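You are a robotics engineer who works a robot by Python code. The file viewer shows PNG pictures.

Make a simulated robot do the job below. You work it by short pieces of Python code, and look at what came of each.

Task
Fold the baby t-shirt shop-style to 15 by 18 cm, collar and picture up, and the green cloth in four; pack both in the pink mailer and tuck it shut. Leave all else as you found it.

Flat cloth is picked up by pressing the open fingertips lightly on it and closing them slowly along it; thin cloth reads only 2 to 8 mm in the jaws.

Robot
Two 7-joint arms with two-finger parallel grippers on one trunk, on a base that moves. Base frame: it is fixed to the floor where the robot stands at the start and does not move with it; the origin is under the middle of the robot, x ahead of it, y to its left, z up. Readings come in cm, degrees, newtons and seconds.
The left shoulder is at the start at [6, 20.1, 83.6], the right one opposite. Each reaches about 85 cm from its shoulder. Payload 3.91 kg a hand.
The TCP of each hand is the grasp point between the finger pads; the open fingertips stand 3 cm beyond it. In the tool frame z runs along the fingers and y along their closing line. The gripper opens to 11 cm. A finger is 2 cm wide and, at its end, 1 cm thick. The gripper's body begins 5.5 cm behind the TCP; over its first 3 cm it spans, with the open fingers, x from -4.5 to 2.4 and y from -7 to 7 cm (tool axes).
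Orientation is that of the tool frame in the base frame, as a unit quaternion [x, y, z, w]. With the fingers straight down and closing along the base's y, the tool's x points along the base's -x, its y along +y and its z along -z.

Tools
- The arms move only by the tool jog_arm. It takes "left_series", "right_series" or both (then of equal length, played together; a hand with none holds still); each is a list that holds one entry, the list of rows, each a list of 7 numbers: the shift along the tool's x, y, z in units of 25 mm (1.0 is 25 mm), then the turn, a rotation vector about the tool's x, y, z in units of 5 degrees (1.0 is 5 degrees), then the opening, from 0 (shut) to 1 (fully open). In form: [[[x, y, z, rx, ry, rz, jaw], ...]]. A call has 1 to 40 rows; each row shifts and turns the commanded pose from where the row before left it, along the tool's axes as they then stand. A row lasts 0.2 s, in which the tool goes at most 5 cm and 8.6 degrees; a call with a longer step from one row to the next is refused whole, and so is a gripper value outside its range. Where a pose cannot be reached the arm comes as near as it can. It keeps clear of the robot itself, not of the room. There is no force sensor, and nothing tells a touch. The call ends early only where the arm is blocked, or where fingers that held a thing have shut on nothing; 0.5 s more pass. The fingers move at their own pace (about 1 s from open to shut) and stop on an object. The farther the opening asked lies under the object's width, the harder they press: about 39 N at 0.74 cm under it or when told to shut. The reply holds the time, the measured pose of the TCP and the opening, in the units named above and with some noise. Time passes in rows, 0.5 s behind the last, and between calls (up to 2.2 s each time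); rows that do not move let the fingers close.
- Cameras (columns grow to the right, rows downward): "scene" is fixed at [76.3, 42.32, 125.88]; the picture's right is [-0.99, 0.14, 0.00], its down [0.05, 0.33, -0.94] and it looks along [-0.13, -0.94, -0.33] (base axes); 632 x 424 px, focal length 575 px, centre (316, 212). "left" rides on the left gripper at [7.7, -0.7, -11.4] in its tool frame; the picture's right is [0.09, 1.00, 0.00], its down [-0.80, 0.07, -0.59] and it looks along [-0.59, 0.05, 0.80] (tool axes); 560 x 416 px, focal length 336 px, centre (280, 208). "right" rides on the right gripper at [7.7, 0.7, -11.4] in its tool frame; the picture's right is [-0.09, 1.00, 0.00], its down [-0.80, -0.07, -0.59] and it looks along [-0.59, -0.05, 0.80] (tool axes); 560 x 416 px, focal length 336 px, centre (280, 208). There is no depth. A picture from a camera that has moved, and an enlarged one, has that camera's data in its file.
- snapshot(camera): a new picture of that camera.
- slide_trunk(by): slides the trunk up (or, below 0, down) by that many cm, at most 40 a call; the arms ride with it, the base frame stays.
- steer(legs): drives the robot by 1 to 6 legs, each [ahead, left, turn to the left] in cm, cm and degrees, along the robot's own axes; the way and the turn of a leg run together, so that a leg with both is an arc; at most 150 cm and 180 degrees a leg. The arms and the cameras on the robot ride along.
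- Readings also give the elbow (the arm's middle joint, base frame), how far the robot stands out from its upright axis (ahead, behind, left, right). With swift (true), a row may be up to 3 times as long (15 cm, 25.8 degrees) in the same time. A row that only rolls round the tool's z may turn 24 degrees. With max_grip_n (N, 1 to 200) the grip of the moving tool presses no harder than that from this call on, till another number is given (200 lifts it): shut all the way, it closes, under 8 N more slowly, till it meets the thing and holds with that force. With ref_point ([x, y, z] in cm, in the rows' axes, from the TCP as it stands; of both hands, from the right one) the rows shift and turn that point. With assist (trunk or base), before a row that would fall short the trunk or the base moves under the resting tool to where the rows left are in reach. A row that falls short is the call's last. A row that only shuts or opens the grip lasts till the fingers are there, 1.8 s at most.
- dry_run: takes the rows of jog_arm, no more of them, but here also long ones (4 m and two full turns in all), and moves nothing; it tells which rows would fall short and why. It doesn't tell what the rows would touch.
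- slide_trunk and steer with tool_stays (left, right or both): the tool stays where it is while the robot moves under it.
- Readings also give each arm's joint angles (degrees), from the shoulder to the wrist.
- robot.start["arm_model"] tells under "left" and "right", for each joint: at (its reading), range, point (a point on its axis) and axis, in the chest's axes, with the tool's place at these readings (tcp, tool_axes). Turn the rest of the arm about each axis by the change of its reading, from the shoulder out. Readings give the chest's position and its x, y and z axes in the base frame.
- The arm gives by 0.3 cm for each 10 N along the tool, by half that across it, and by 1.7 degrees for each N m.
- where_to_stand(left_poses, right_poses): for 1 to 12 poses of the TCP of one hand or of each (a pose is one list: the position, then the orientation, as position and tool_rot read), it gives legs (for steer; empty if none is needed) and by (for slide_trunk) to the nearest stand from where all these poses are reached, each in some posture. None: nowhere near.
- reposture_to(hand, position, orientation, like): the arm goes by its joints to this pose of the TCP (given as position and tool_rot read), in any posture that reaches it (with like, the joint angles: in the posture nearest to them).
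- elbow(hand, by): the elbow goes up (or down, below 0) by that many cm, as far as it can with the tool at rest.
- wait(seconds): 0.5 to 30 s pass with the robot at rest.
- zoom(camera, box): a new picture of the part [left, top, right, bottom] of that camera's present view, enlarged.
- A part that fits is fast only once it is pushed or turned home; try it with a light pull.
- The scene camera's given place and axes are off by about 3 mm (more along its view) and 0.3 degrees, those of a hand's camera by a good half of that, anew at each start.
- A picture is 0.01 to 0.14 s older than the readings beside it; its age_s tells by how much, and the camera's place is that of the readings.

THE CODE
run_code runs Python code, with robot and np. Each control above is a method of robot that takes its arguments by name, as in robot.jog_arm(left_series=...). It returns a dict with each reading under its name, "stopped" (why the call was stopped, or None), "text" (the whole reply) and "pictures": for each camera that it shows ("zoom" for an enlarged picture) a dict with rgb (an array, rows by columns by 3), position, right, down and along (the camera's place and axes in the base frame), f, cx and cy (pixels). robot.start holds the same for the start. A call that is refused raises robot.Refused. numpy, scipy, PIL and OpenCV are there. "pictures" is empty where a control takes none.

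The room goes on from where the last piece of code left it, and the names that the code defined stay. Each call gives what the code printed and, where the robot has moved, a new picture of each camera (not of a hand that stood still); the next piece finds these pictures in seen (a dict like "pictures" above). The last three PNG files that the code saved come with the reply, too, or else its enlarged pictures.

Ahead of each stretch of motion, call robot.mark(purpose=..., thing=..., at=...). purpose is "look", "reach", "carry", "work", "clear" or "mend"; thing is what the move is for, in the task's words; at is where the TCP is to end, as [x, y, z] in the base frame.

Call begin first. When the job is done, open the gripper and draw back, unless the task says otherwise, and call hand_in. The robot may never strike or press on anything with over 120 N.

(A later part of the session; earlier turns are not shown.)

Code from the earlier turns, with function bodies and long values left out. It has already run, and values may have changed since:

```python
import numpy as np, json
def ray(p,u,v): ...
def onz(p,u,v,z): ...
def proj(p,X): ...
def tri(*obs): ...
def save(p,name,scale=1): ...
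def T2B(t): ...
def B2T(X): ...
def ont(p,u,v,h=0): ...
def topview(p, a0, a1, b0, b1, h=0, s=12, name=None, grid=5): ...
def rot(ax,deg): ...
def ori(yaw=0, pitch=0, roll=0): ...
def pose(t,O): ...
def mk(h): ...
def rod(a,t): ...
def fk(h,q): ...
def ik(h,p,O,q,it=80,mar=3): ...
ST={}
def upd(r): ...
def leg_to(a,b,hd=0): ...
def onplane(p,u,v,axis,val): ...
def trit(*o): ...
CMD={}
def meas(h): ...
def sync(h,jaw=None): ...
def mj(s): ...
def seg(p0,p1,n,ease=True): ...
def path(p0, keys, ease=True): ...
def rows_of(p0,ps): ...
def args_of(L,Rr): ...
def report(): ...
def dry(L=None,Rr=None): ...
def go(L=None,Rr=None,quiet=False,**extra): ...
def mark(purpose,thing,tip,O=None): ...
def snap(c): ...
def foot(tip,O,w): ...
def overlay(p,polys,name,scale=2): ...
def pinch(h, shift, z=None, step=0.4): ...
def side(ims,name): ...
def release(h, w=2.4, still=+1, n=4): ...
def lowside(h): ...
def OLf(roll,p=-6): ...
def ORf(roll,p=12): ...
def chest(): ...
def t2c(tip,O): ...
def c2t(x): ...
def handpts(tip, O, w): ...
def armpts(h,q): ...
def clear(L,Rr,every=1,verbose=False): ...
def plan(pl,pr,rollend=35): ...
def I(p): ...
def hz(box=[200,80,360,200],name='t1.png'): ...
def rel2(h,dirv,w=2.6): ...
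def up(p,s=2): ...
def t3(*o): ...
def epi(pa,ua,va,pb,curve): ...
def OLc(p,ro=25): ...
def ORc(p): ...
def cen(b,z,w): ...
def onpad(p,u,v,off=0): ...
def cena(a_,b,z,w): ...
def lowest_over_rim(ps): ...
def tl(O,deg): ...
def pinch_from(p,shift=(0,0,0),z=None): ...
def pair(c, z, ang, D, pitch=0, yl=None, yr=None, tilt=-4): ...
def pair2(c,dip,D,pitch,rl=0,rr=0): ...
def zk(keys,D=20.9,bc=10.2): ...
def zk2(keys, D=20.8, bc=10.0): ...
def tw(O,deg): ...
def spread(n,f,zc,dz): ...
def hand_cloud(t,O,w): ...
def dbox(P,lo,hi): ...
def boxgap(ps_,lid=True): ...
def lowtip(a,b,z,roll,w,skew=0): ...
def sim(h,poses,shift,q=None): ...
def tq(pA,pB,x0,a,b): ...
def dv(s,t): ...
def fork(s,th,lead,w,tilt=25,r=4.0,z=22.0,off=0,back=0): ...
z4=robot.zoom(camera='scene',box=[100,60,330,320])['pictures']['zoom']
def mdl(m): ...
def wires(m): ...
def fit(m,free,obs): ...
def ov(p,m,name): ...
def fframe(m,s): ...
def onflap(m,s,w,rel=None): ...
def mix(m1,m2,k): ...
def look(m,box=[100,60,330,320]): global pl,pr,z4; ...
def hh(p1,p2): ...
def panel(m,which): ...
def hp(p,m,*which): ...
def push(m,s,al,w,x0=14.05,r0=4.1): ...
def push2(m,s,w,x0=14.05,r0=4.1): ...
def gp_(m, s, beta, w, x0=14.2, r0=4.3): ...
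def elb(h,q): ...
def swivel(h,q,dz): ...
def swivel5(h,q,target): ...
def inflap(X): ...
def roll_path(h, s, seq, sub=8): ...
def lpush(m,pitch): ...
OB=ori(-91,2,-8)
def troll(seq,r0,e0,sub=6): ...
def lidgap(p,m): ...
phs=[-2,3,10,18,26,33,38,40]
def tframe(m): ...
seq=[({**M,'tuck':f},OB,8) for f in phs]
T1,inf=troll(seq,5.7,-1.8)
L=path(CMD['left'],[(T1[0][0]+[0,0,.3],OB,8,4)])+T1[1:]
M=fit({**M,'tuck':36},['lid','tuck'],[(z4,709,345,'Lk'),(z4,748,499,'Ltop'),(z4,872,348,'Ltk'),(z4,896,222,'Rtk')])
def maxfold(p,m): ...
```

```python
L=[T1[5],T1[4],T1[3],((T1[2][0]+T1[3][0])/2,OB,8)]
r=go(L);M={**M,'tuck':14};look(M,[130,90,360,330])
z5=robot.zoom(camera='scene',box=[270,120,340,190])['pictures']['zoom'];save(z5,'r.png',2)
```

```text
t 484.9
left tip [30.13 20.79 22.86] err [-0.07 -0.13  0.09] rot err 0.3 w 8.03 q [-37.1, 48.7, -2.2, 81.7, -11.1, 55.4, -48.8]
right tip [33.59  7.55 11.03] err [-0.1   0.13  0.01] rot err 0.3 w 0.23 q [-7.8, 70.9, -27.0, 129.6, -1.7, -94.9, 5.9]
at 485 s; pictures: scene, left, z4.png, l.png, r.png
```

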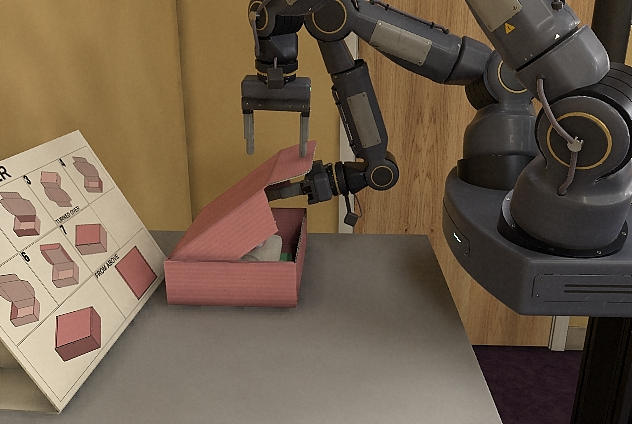

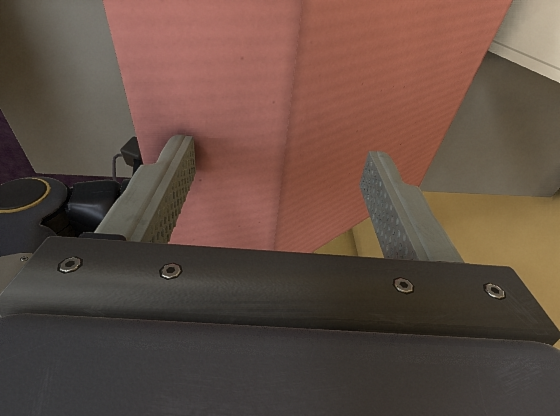

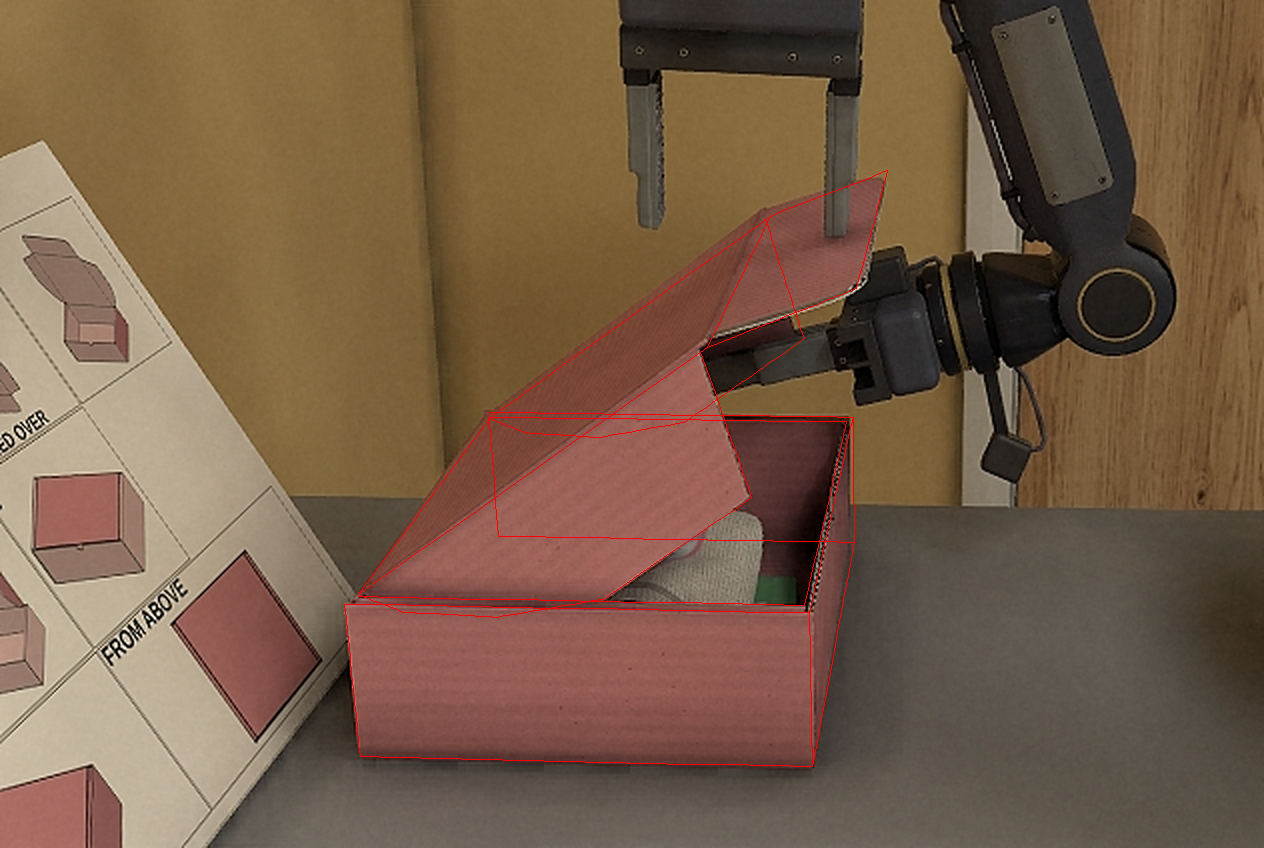

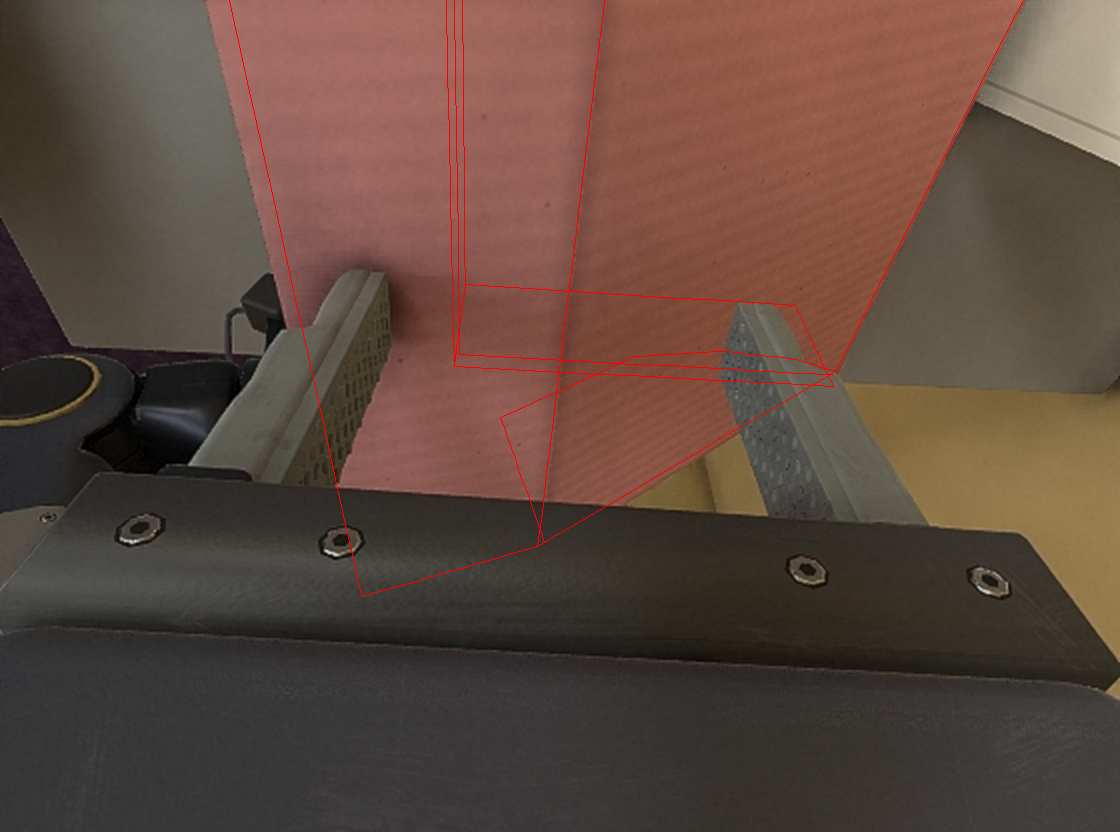

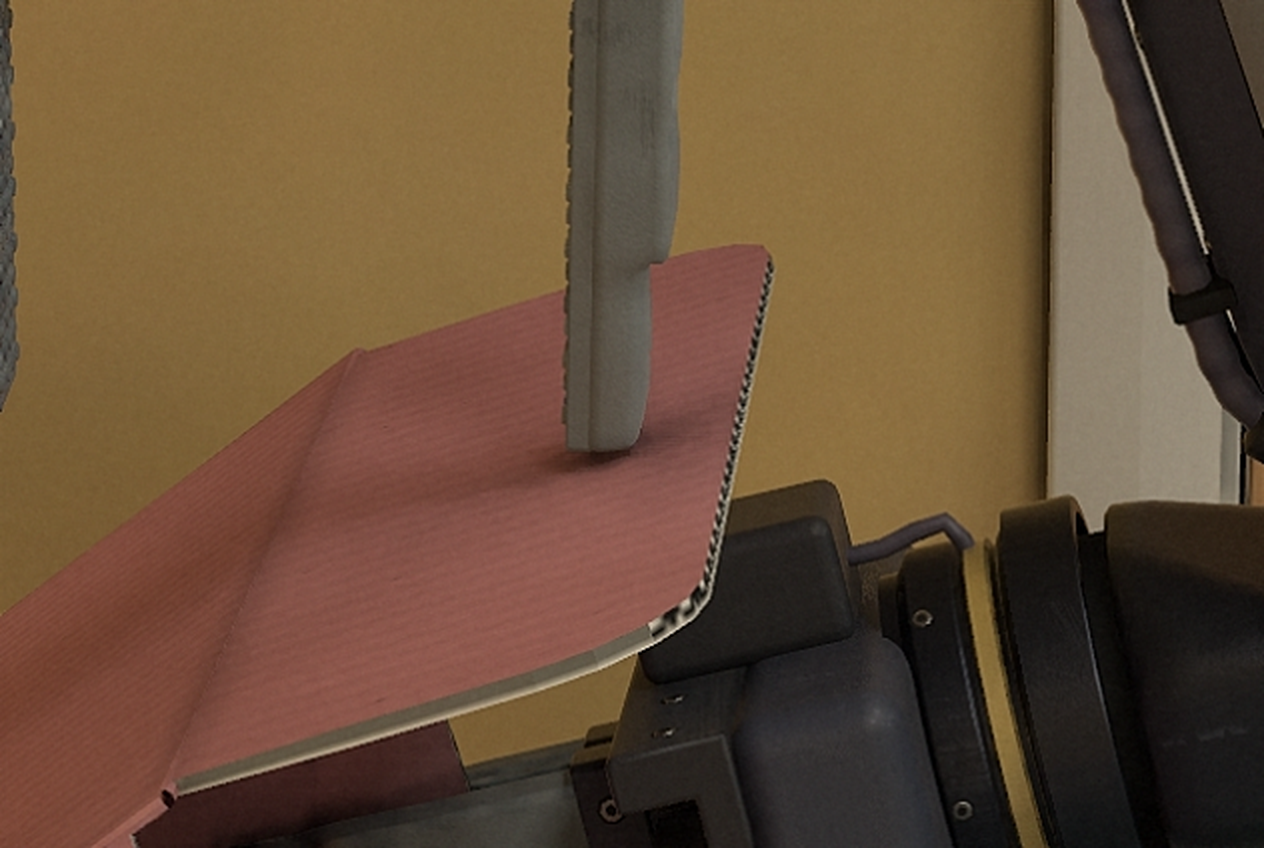

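```python
m={**M,'lid':36.5,'R':90.5}
pn=gp_(m,-1,30.5,.3,16.2,5.25);print(maxfold(pn,m),hp(pn,m,'Rw','Fw'),pn[0].round(2))
t,O,_=CMD['right'];p0=gp_(m,-1,22,.3,12.53,5.44)
Rr=[(t+(p0[0]-t)*.5,O,1.2),(p0[0],O,1.2)]+path((p0[0],O,1.2),[(pn[0],pn[1],1.2,6)])
dry(None,Rr);clear(None,Rr,2)
if 'every row' in robot.dry_run(**args_of(None,Rr)[0])['text']:
    mark('reach','pink mailer side flap',pn[0],pn[1]);r=go(None,Rr);look(M,[130,90,360,330])
```

```text
[(45, 0.5), (55, 0.5), (65, 1.2), (75, 0.8), (85, 0.1), (95, 0.1)] [4.4, 4.9] [30.88  7.35 13.49]
right_series 8 rows; max step 0.9 cm 1.3 deg
every row is in reach
arm gap [4.8 4.8 4.7 4.7] q [-37.  49.  -2.  81. -11.  55. -49.] [  -6.   75.  -27.  133.   -1. -111.    6.]
t 487.2
left tip [30.15 20.82 22.86] err [-0.05 -0.11  0.09] rot err 0.3 w 8.03 q [-37.1, 48.7, -2.2, 81.7, -11.1, 55.3, -48.7]
right tip [30.83  7.47 13.48] err [-0.05  0.11 -0.01] rot err 0.2 w 1.25 q [-5.5, 75.1, -26.3, 133.4, -0.9, -111.3, 5.2]
at 487 s; pictures: scene, right, z4.png, l.png, r.png
```

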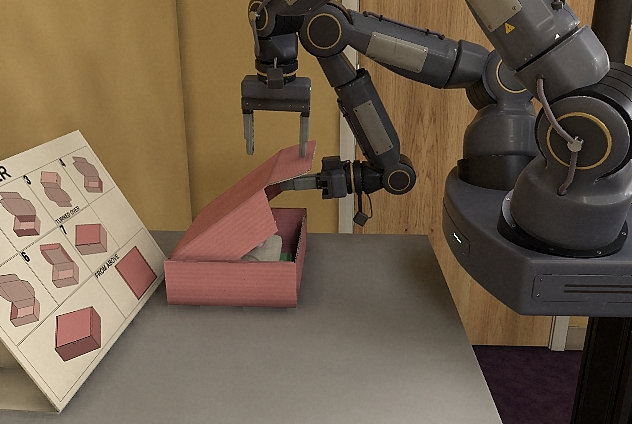

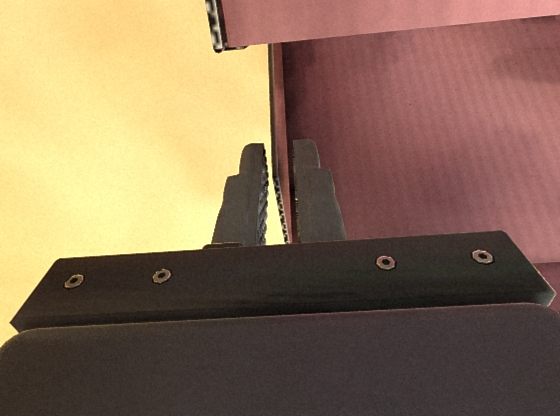

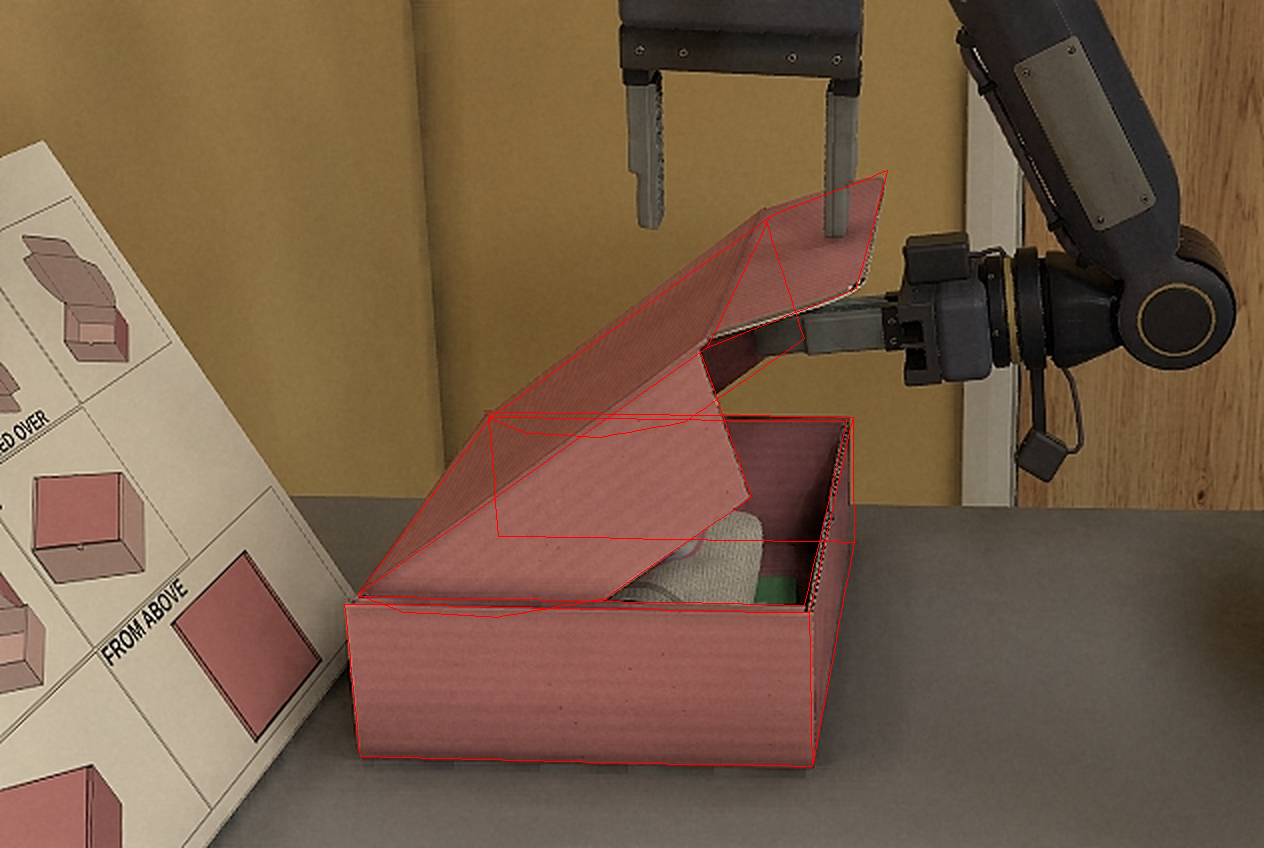

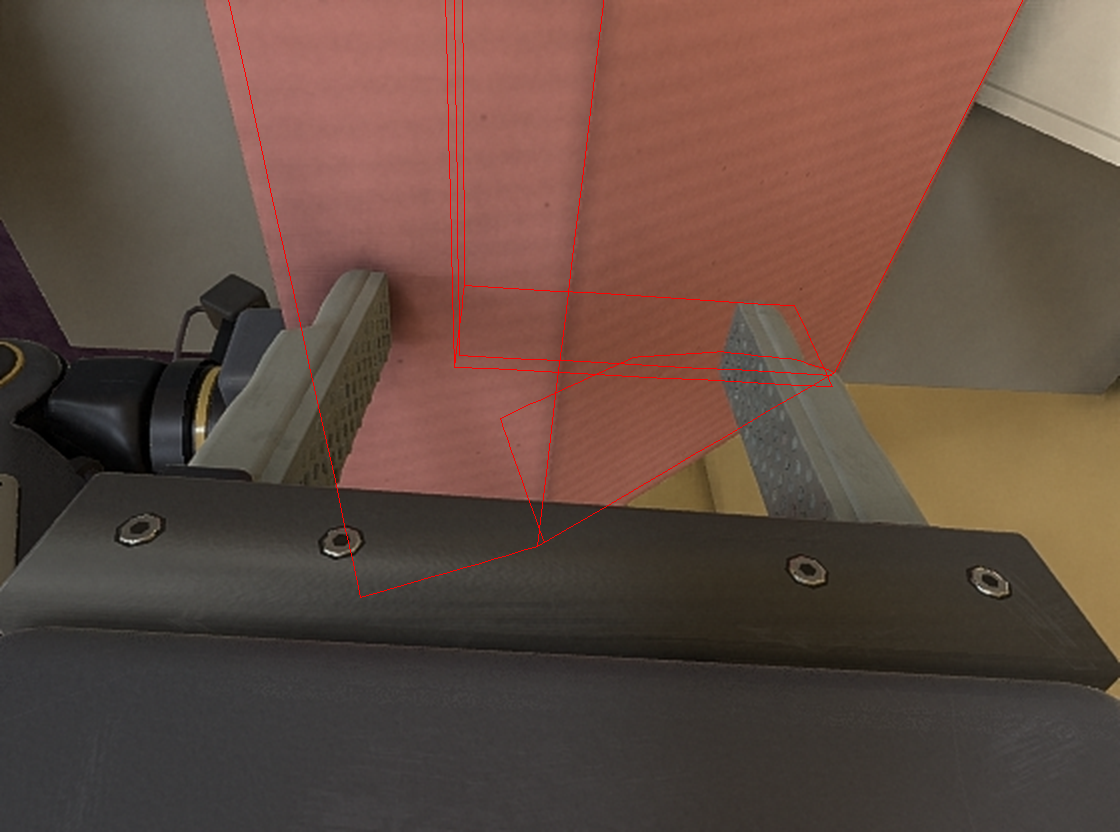

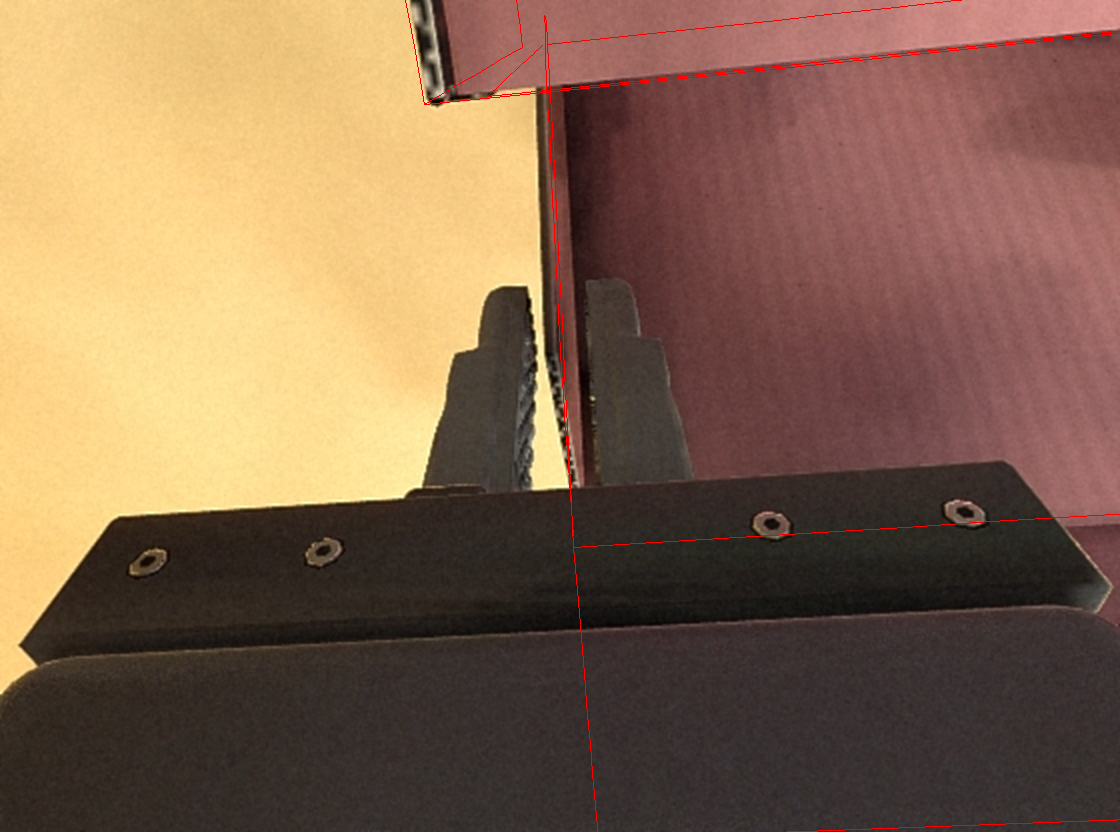

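```python
def OBp(p): return ori(-91,p,-8)
phs=[14,18,26,34,42,50,58,66,73,79,83,85]
seq=[({**M,'tuck':f},OBp(np.interp(f,[30,85],[2,14])),8) for f in phs];T2,inf=troll(seq,5.7,-1.8)
print(T2[0][0]-CMD['left'][0])
for (m,_,_),p,i in list(zip(seq,T2,inf))[::2]+[(seq[-1],T2[-1],inf[-1])]:print(m['tuck'],p[0].round(2),i,'far gap',lidgap(p,m),'hands',round(hh(p,CMD['right']),1))
t,O,_=CMD['right'];Rg=[(t,O,w) for w in(.6,.08,.08)]
L=[CMD['left']]*3+T2[1:];clear(L,Rg,3)
if 'every row' in robot.dry_run(**args_of(L,Rg)[0])['text']:
    mark('work','pink mailer tuck flap',L[-1][0],L[-1][1]);r=go(L,Rg);M={**M,'tuck':81,'R':90.5};look(M,[130,90,360,330])
```

```text
[-0.01  0.    0.02]
14 [30.19 20.92 22.79] [ 5.7  -1.8   0.17] far gap (4.01, 19.3) hands 9.2
26 [29.83 20.93 21.68] [ 5.38 -1.79  0.17] far gap (2.91, 19.0) hands 8.5
42 [29.71 20.96 20.4 ] [ 5.38 -1.79  0.18] far gap (1.94, 18.4) hands 7.7
58 [29.96 20.99 19.3 ] [ 4.88 -1.8   0.17] far gap (1.39, 17.7) hands 7.2
73 [30.5  21.01 18.39] [ 4.88 -1.8   0.17] far gap (1.13, 16.9) hands 7.2
83 [31.01 21.02 17.88] [ 4.88 -1.8   0.17] far gap (1.12, 16.3) hands 7.3
85 [31.13 21.02 17.79] [ 4.88 -1.8   0.17] far gap (1.14, 16.2) hands 7.4
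arm gap [4.8 4.7 4.  3.6 3.6] q [-43.  51. -10.  92. -18.  34. -40.] [  -5.   75.  -27.  133.   -1. -111.    5.]
t 491.0
left tip [30.92 20.9  18.01] err [-0.21 -0.12  0.22] rot err 0.5 w 8.03 q [-43.4, 50.6, -9.5, 92.3, -18.5, 35.2, -39.8]
right tip [30.83  7.46 13.46] err [-0.05  0.11 -0.02] rot err 0.3 w 0.2 q [-5.5, 75.1, -26.2, 133.3, -0.8, -111.4, 5.2]
at 491 s; pictures: scene, right, left, z4.png, l.png, r.png
```

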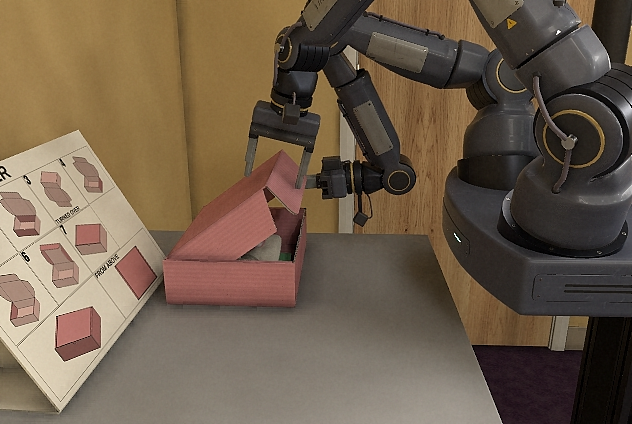

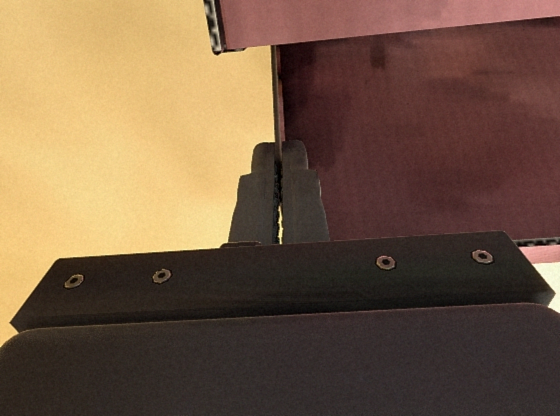

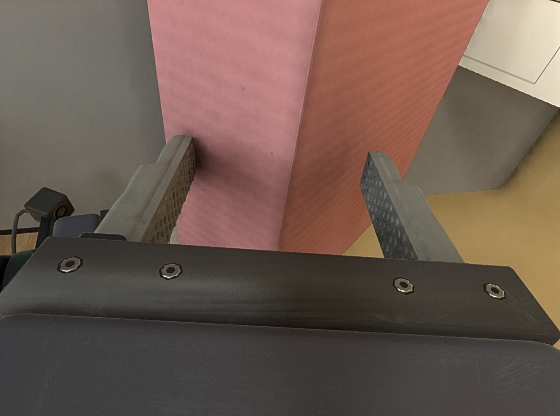

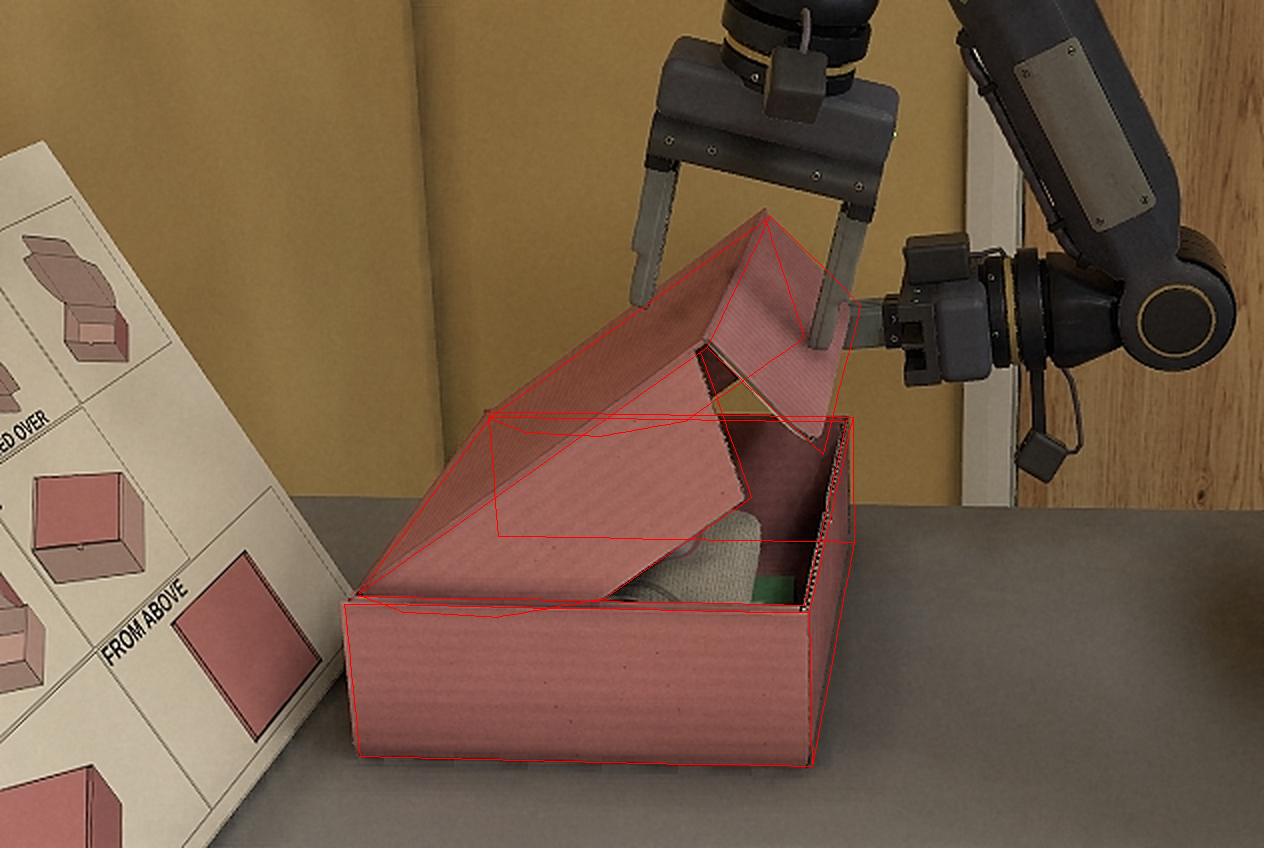

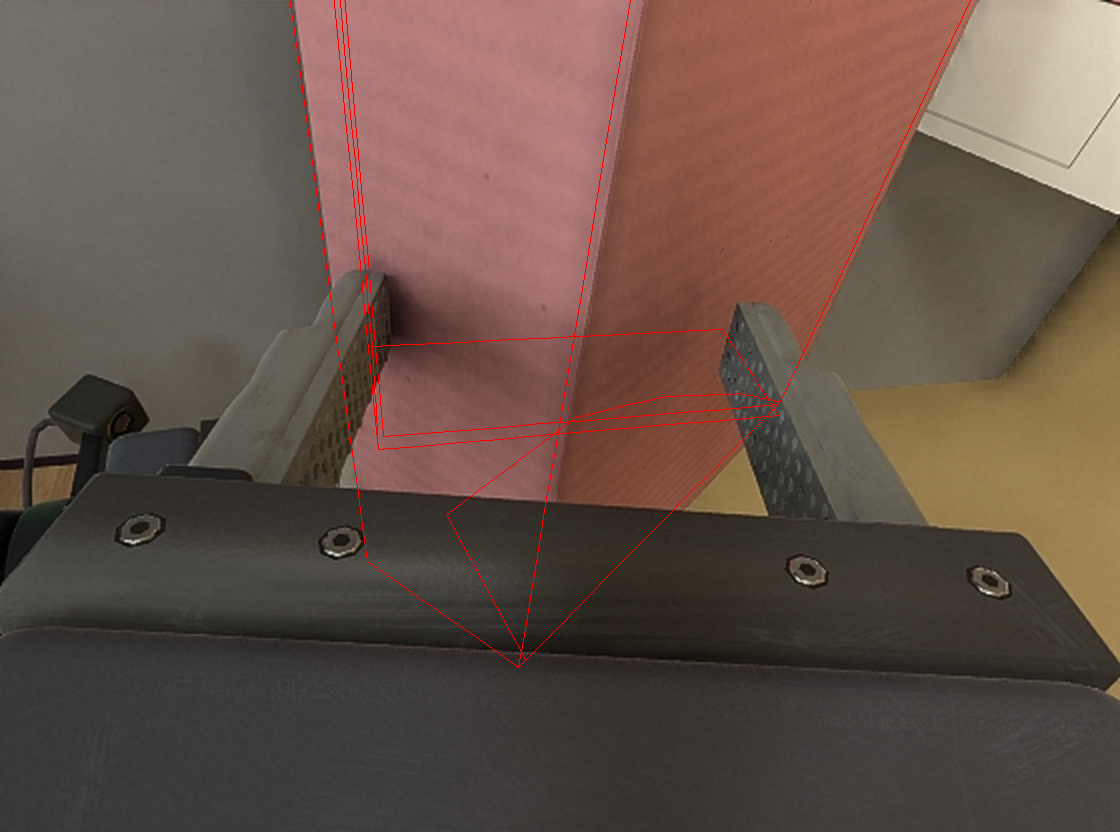

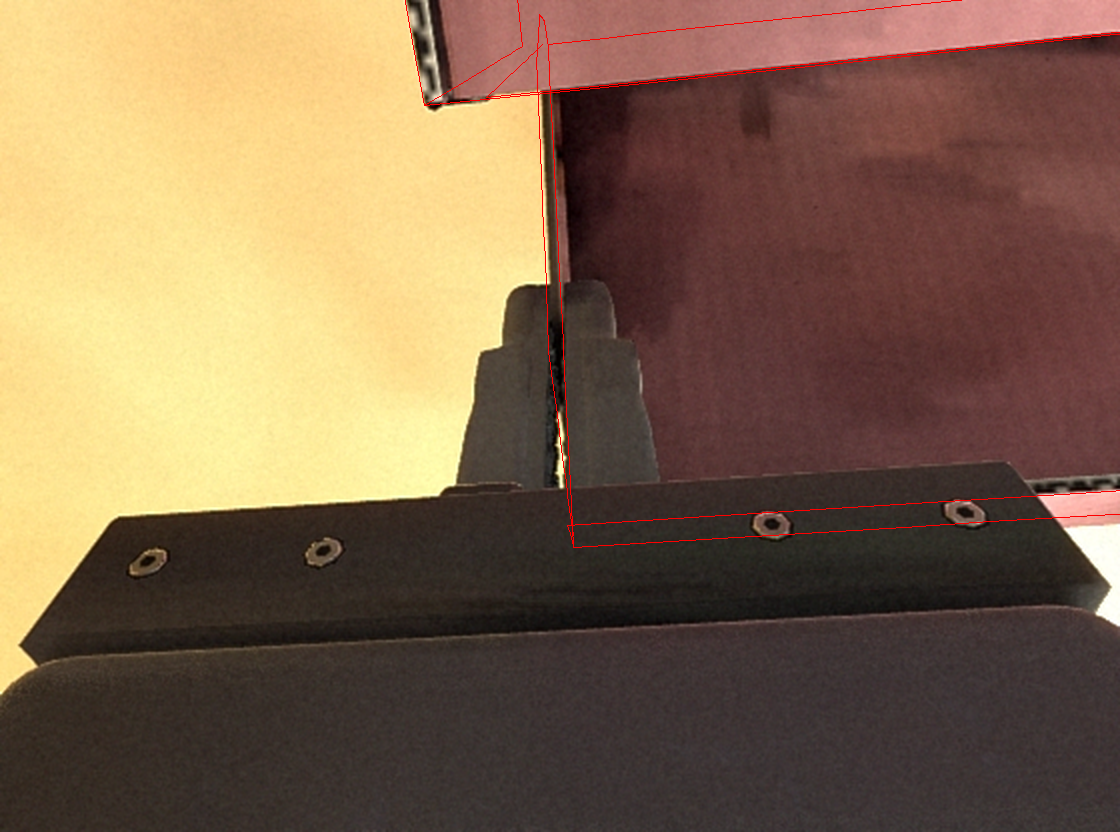

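```python
Lb=[T2[i] for i in(9,8,7,6,5)]+[((T2[4][0]+T2[5][0])/2,T2[5][1],8)]
OA=ori(89,0,22)
t,O,_=CMD['right']
Ra=[(t,O,.08)]*4+[(t,O,1.3),(t,O,1.3)]
Ra+=path(Ra[-1],[((28.3,7.1,13.2),ori(0,76,0),1.6,3),((28,0.5,14.5),ori(0,67,0),1.6,3),((36,-1.5,17),ori(5,40,0),1.0,5),((47,4,17),ori(45,14,8),0.3,7),((50.6,17,12),OA,0,8)])
mm={**M,'tuck':46}
print([min(hp(p,mm,'lid','tuck','R','Rw','Fw')) for p in Ra[7:]])
dry(Lb,Ra);clear(Lb,Ra,2,verbose=True)
q=np.array(ST['right_joint angles'])
for i,p in enumerate(Ra):
    q0=q;q,e=ik('right',*t2c(p[0],p[1]),q)
    if i>5 and i%2:print(i,q.round(),elb('right',q).round(),np.abs(q-q0).max().round(),round(e,2))
```

```text
[0.6, 0.5, 0.4, 2.3, 2.7, 2.8, 2.9, 3.2, 3.5, 3.7, 4.0, 4.4, 5.1, 5.9, 6.7, 6.7, 6.8, 6.6, 6.3, 6.0, 5.6, 5.2, 4.8, 4.5, 4.4]
left_series 32 rows; max step 0.6 cm 1.7 deg
right_series 32 rows; max step 3.1 cm 6.4 deg
every row is in reach
0 3.6 (np.int64(23), np.int64(39)) [25.63 24.21 40.78] [21.79 10.13 43.75] elbows [ 8.64 41.31 60.6 ] [21.79 10.13 43.75]
3 3.7 (np.int64(23), np.int64(39)) [26.64 24.23 42.34] [21.79 10.13 43.75] elbows [ 9.14 42.49 60.62] [21.79 10.13 43.75]
6 3.9 (np.int64(23), np.int64(39)) [27.14 24.22 43.25] [21.55 10.2  44.56] elbows [ 9.25 42.93 60.67] [21.55 10.2  44.56]
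9 5.5 (np.int64(23), np.int64(39)) [27.14 24.22 43.25] [20.46  9.41 47.5 ] elbows [ 9.25 42.93 60.67] [20.46  9.41 47.5 ]
12 11.7 (np.int64(23), np.int64(39)) [27.14 24.22 43.25] [15.86  8.12 55.21] elbows [ 9.25 42.93 60.67] [15.86  8.12 55.21]
15 12.1 (np.int64(4), np.int64(17)) [26.06 19.95 30.52] [26.39  3.71 27.48] elbows [ 9.25 42.93 60.67] [ 9.48  9.24 61.52]
18 12.0 (np.int64(16), np.int64(17)) [33.51 19.94 31.36] [33.1   3.74 28.75] elbows [ 9.25 42.93 60.67] [ 9.71  6.76 61.13]
21 8.5 (np.int64(23), np.int64(43)) [27.14 24.22 43.25] [23.72  6.43 49.06] elbows [ 9.25 42.93 60.67] [14.5  12.13 56.89]
24 5.5 (np.int64(23), np.int64(42)) [27.14 24.22 43.25] [24.42  9.72 49.31] elbows [ 9.25 42.93 60.67] [17.2  13.11 53.31]
27 3.2 (np.int64(23), np.int64(42)) [27.14 24.22 43.25] [26.82 10.87 46.31] elbows [ 9.25 42.93 60.67] [19.11 13.24 50.11]
30 1.5 (np.int64(23), np.int64(41)) [27.14 24.22 43.25] [25.12 12.45 44.07] elbows [ 9.25 42.93 60.67] [21.04 13.16 45.73]
arm gap [ 3.6  3.6  3.8  3.9  4.1  7.9 11.7 12.1 12.1 12.  10.1  7.   5.5  4.1
  2.4  1.5] q [-39.  49.  -4.  88. -14.  46. -45.] [ -10.   75.  -40.   39. -138.  -75.   76.]
7 [  -6.   73.  -29.  138.   -4. -108.    6.] [21. 10. 45.] 3.0 0.0
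9 [  -7.   68.  -34.  140.  -10. -101.    7.] [20.  9. 47.] 5.0 0.01
11 [ -6.  59. -47. 140. -24. -90.  12.] [18.  7. 52.] 6.0 0.01
13 [-16.  48. -55. 136. -34. -63.  19.] [13.  9. 58.] 14.0 0.01
15 [-22.  40. -55. 124. -48. -35.  33.] [ 9.  9. 62.] 13.0 0.0
17 [-14.  36. -42. 112. -83. -18.  59.] [ 8.  5. 62.] 22.0 0.01
19 [ -19.   44.  -49.   98. -116.  -28.   88.] [11.  9. 60.] 10.0 0.01
21 [ -21.   53.  -54.   84. -127.  -42.   97.] [14. 12. 57.] 7.0 0.01
23 [ -20.   59.  -55.   70. -135.  -55.  100.] [17. 14. 54.] 7.0 0.01
25 [ -17.   62.  -51.   64. -135.  -59.   93.] [18. 13. 52.] 3.0 0.0
27 [ -15.   66.  -46.   57. -136.  -63.   87.] [19. 13. 50.] 4.0 0.01
29 [ -13.   71.  -43.   49. -137.  -68.   82.] [20. 13. 47.] 4.0 0.01
31 [ -10.   75.  -40.   39. -138.  -75.   76.] [22. 13. 44.] 5.0 0.01
at 491 s; pictures: scene
```

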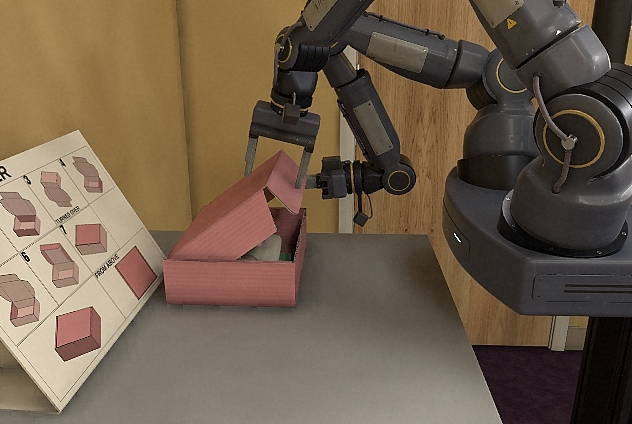

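```python
def OBp(p,rl=-8): return ori(-91,p,rl)
phs=[85,80,73,65,57,50,46]
seq=[({**M,'tuck':f},OBp(np.interp(f,[30,85],[2,14]),np.interp(f,[46,85],[-19,-8])),8) for f in phs];Tb,inf=troll(seq,4.88,-1.8)
print(Tb[0][0]-CMD['left'][0],inf[-1],lidgap(Tb[-1],mm));Lb=Tb[1:]
OA=ori(89,0,28)
Ra=[(t,O,.08)]*4+[(t,O,1.3),(t,O,1.3)]
Ra+=path(Ra[-1],[((28.0,7.1,13.0),ori(0,77,0),1.6,3),((27.7,0.5,14.3),ori(0,67,0),1.6,3),((36,-1.5,17),ori(5,40,0),1.0,5),((47,4,17),ori(45,14,12),0.3,7),((50.2,17,11.5),OA,0,8)])
print([min(hp(p,mm,'lid','tuck','R','Rw','Fw')) for p in Ra[7:]])
clear(Lb,Ra+path(Ra[-1],[((48.8,20.5,6.4),OA,0,4)]),2)
if 'every row' in robot.dry_run(**args_of(Lb,Ra)[0])['text']:print('ok')
```

```text
[0. 0. 0.] [ 4.88 -1.8   0.17] (1.78, 18.3)
[0.6, 0.7, 0.7, 2.7, 2.8, 2.9, 2.9, 3.3, 3.5, 3.7, 4.1, 4.5, 5.3, 6.1, 6.7, 6.7, 6.8, 6.5, 6.2, 5.8, 5.2, 4.7, 4.2, 3.8, 3.7]
arm gap [ 4.2  5.9  7.   7.3  8.3 11.8 14.  14.2 14.2 14.5 13.9 12.3 11.2  9.9
  8.2  7.2  7.   5. ] q [-29.  46.   3.  93. -10.  37. -52.] [ -10.   78.  -36.   45. -133.  -67.   70.]
at 491 s; pictures: scene
```

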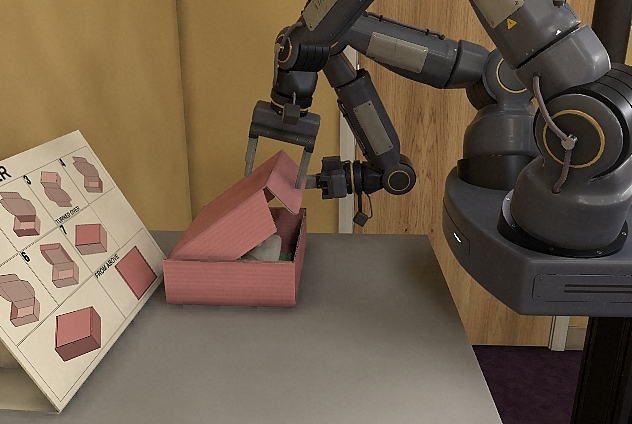

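```python
dry(Lb,Ra)
q=np.array(ST['right_joint angles'])
for i,p in enumerate(Ra):
    q0=q;q,e=ik('right',*t2c(p[0],p[1]),q)
    if i>5:print(i,q.round(),elb('right',q).round(),np.abs(q-q0).max().round(),round(e,2))
```

```text
left_series 32 rows; max step 0.6 cm 2.9 deg
right_series 32 rows; max step 3.1 cm 6.3 deg
right hand would fall short: row 9 (row 9: the arm would meet the robot's body; short by 0.5 cm and 1.0 degrees; another posture of the arm reaches the last pose; with assist the robot looks for a place from which the rows are in reach)
6 [  -6.   74.  -28.  135.   -2. -109.    6.] [22. 10. 44.] 2.0 0.0
7 [  -6.   74.  -29.  137.   -4. -110.    6.] [22. 10. 44.] 2.0 0.0
8 [  -6.   73.  -30.  139.   -5. -109.    6.] [22. 10. 45.] 2.0 0.0
9 [  -6.   70.  -34.  140.  -10. -104.    7.] [21.  9. 47.] 5.0 0.01
10 [ -5.  65. -41. 140. -18. -98.  10.] [20.  8. 49.] 8.0 0.01
11 [ -6.  60. -47. 140. -24. -91.  13.] [18.  7. 51.] 7.0 0.01
12 [-11.  54. -52. 139. -29. -79.  15.] [16.  8. 55.] 12.0 0.01
13 [-17.  49. -56. 136. -34. -64.  20.] [14.  9. 58.] 14.0 0.01
14 [-21.  44. -58. 131. -40. -50.  26.] [11. 10. 60.] 15.0 0.0
15 [-23.  41. -57. 124. -49. -36.  34.] [10. 10. 61.] 14.0 0.0
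16 [-21.  38. -51. 118. -62. -24.  45.] [ 9.  8. 62.] 13.0 0.0
17 [-15.  36. -44. 112. -83. -19.  60.] [ 9.  6. 62.] 21.0 0.01
18 [ -16.   39.  -45.  105. -103.  -23.   77.] [10.  7. 61.] 20.0 0.01
19 [ -18.   44.  -49.   98. -114.  -30.   86.] [12.  9. 60.] 10.0 0.01
20 [ -19.   48.  -52.   91. -120.  -37.   92.] [13. 10. 58.] 7.0 0.01
21 [ -19.   52.  -53.   83. -125.  -44.   95.] [15. 11. 57.] 7.0 0.01
22 [ -18.   56.  -53.   76. -129.  -51.   97.] [16. 12. 55.] 7.0 0.01
23 [ -17.   59.  -53.   70. -132.  -57.   98.] [17. 12. 54.] 7.0 0.01
24 [ -15.   59.  -51.   67. -132.  -59.   94.] [17. 12. 53.] 4.0 0.0
25 [ -14.   61.  -49.   64. -132.  -61.   91.] [18. 12. 52.] 4.0 0.0
26 [ -13.   63.  -46.   61. -132.  -62.   87.] [19. 12. 51.] 3.0 0.0
27 [ -13.   65.  -44.   58. -132.  -64.   84.] [19. 12. 50.] 3.0 0.0
28 [ -12.   68.  -42.   54. -133.  -66.   81.] [20. 12. 49.] 4.0 0.01
29 [ -10.   70.  -40.   50. -133.  -68.   78.] [21. 12. 47.] 4.0 0.01
30 [  -9.   73.  -39.   45. -134.  -71.   75.] [21. 12. 45.] 5.0 0.01
31 [  -7.   75.  -37.   40. -134.  -75.   72.] [22. 11. 44.] 5.0 0.01
at 491 s; pictures: scene
```

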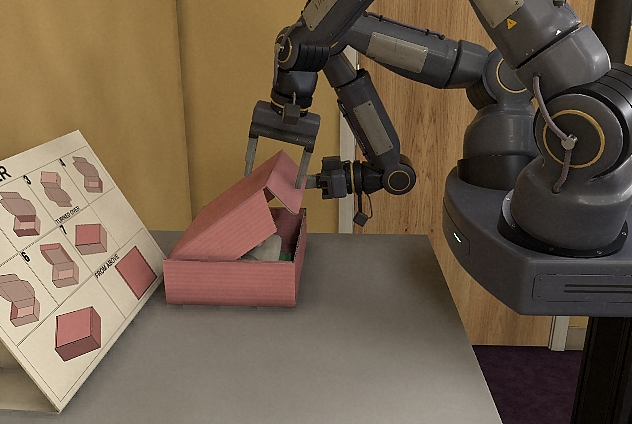

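```python
Ra=[(t,O,.08)]*4+[(t,O,1.3),(t,O,1.3)]
Ra+=path(Ra[-1],[((28.2,7.0,12.6),ori(0,72,0),1.6,3),((28.2,0.5,14.3),ori(0,64,0),1.6,3),((36,-1.5,17),ori(5,40,0),1.0,5),((47,4,17),ori(45,14,12),0.3,7),((50.2,17,11.5),OA,0,8)])
print([min(hp(p,mm,'lid','tuck','R','Rw','Fw')) for p in Ra[7:14]])
tx=robot.dry_run(**args_of(Lb,Ra)[0])['text'];print(tx)
if 'every row' in tx:
    mark('reach','pink mailer back wall',Ra[-1][0],OA);r=go(Lb,Ra);M=mm;look(M,[130,90,360,330])
```

```text
[0.5, 0.4, 0.3, 1.8, 2.4, 2.6, 2.9]
every row is in reach
t 497.9
left tip [29.68 20.99 20.44] err [-0.06 -0.1   0.15] rot err 0.1 w 8.03 q [-29.6, 45.1, 3.0, 93.7, -9.9, 37.3, -51.6]
right tip [50.19 17.06 11.49] err [-0.01  0.06 -0.01] rot err 0.2 w 0.0 q [-6.9, 74.1, -35.3, 40.9, -136.3, -74.5, 72.0]
at 498 s; pictures: scene, right, left, z4.png, l.png, r.png
```

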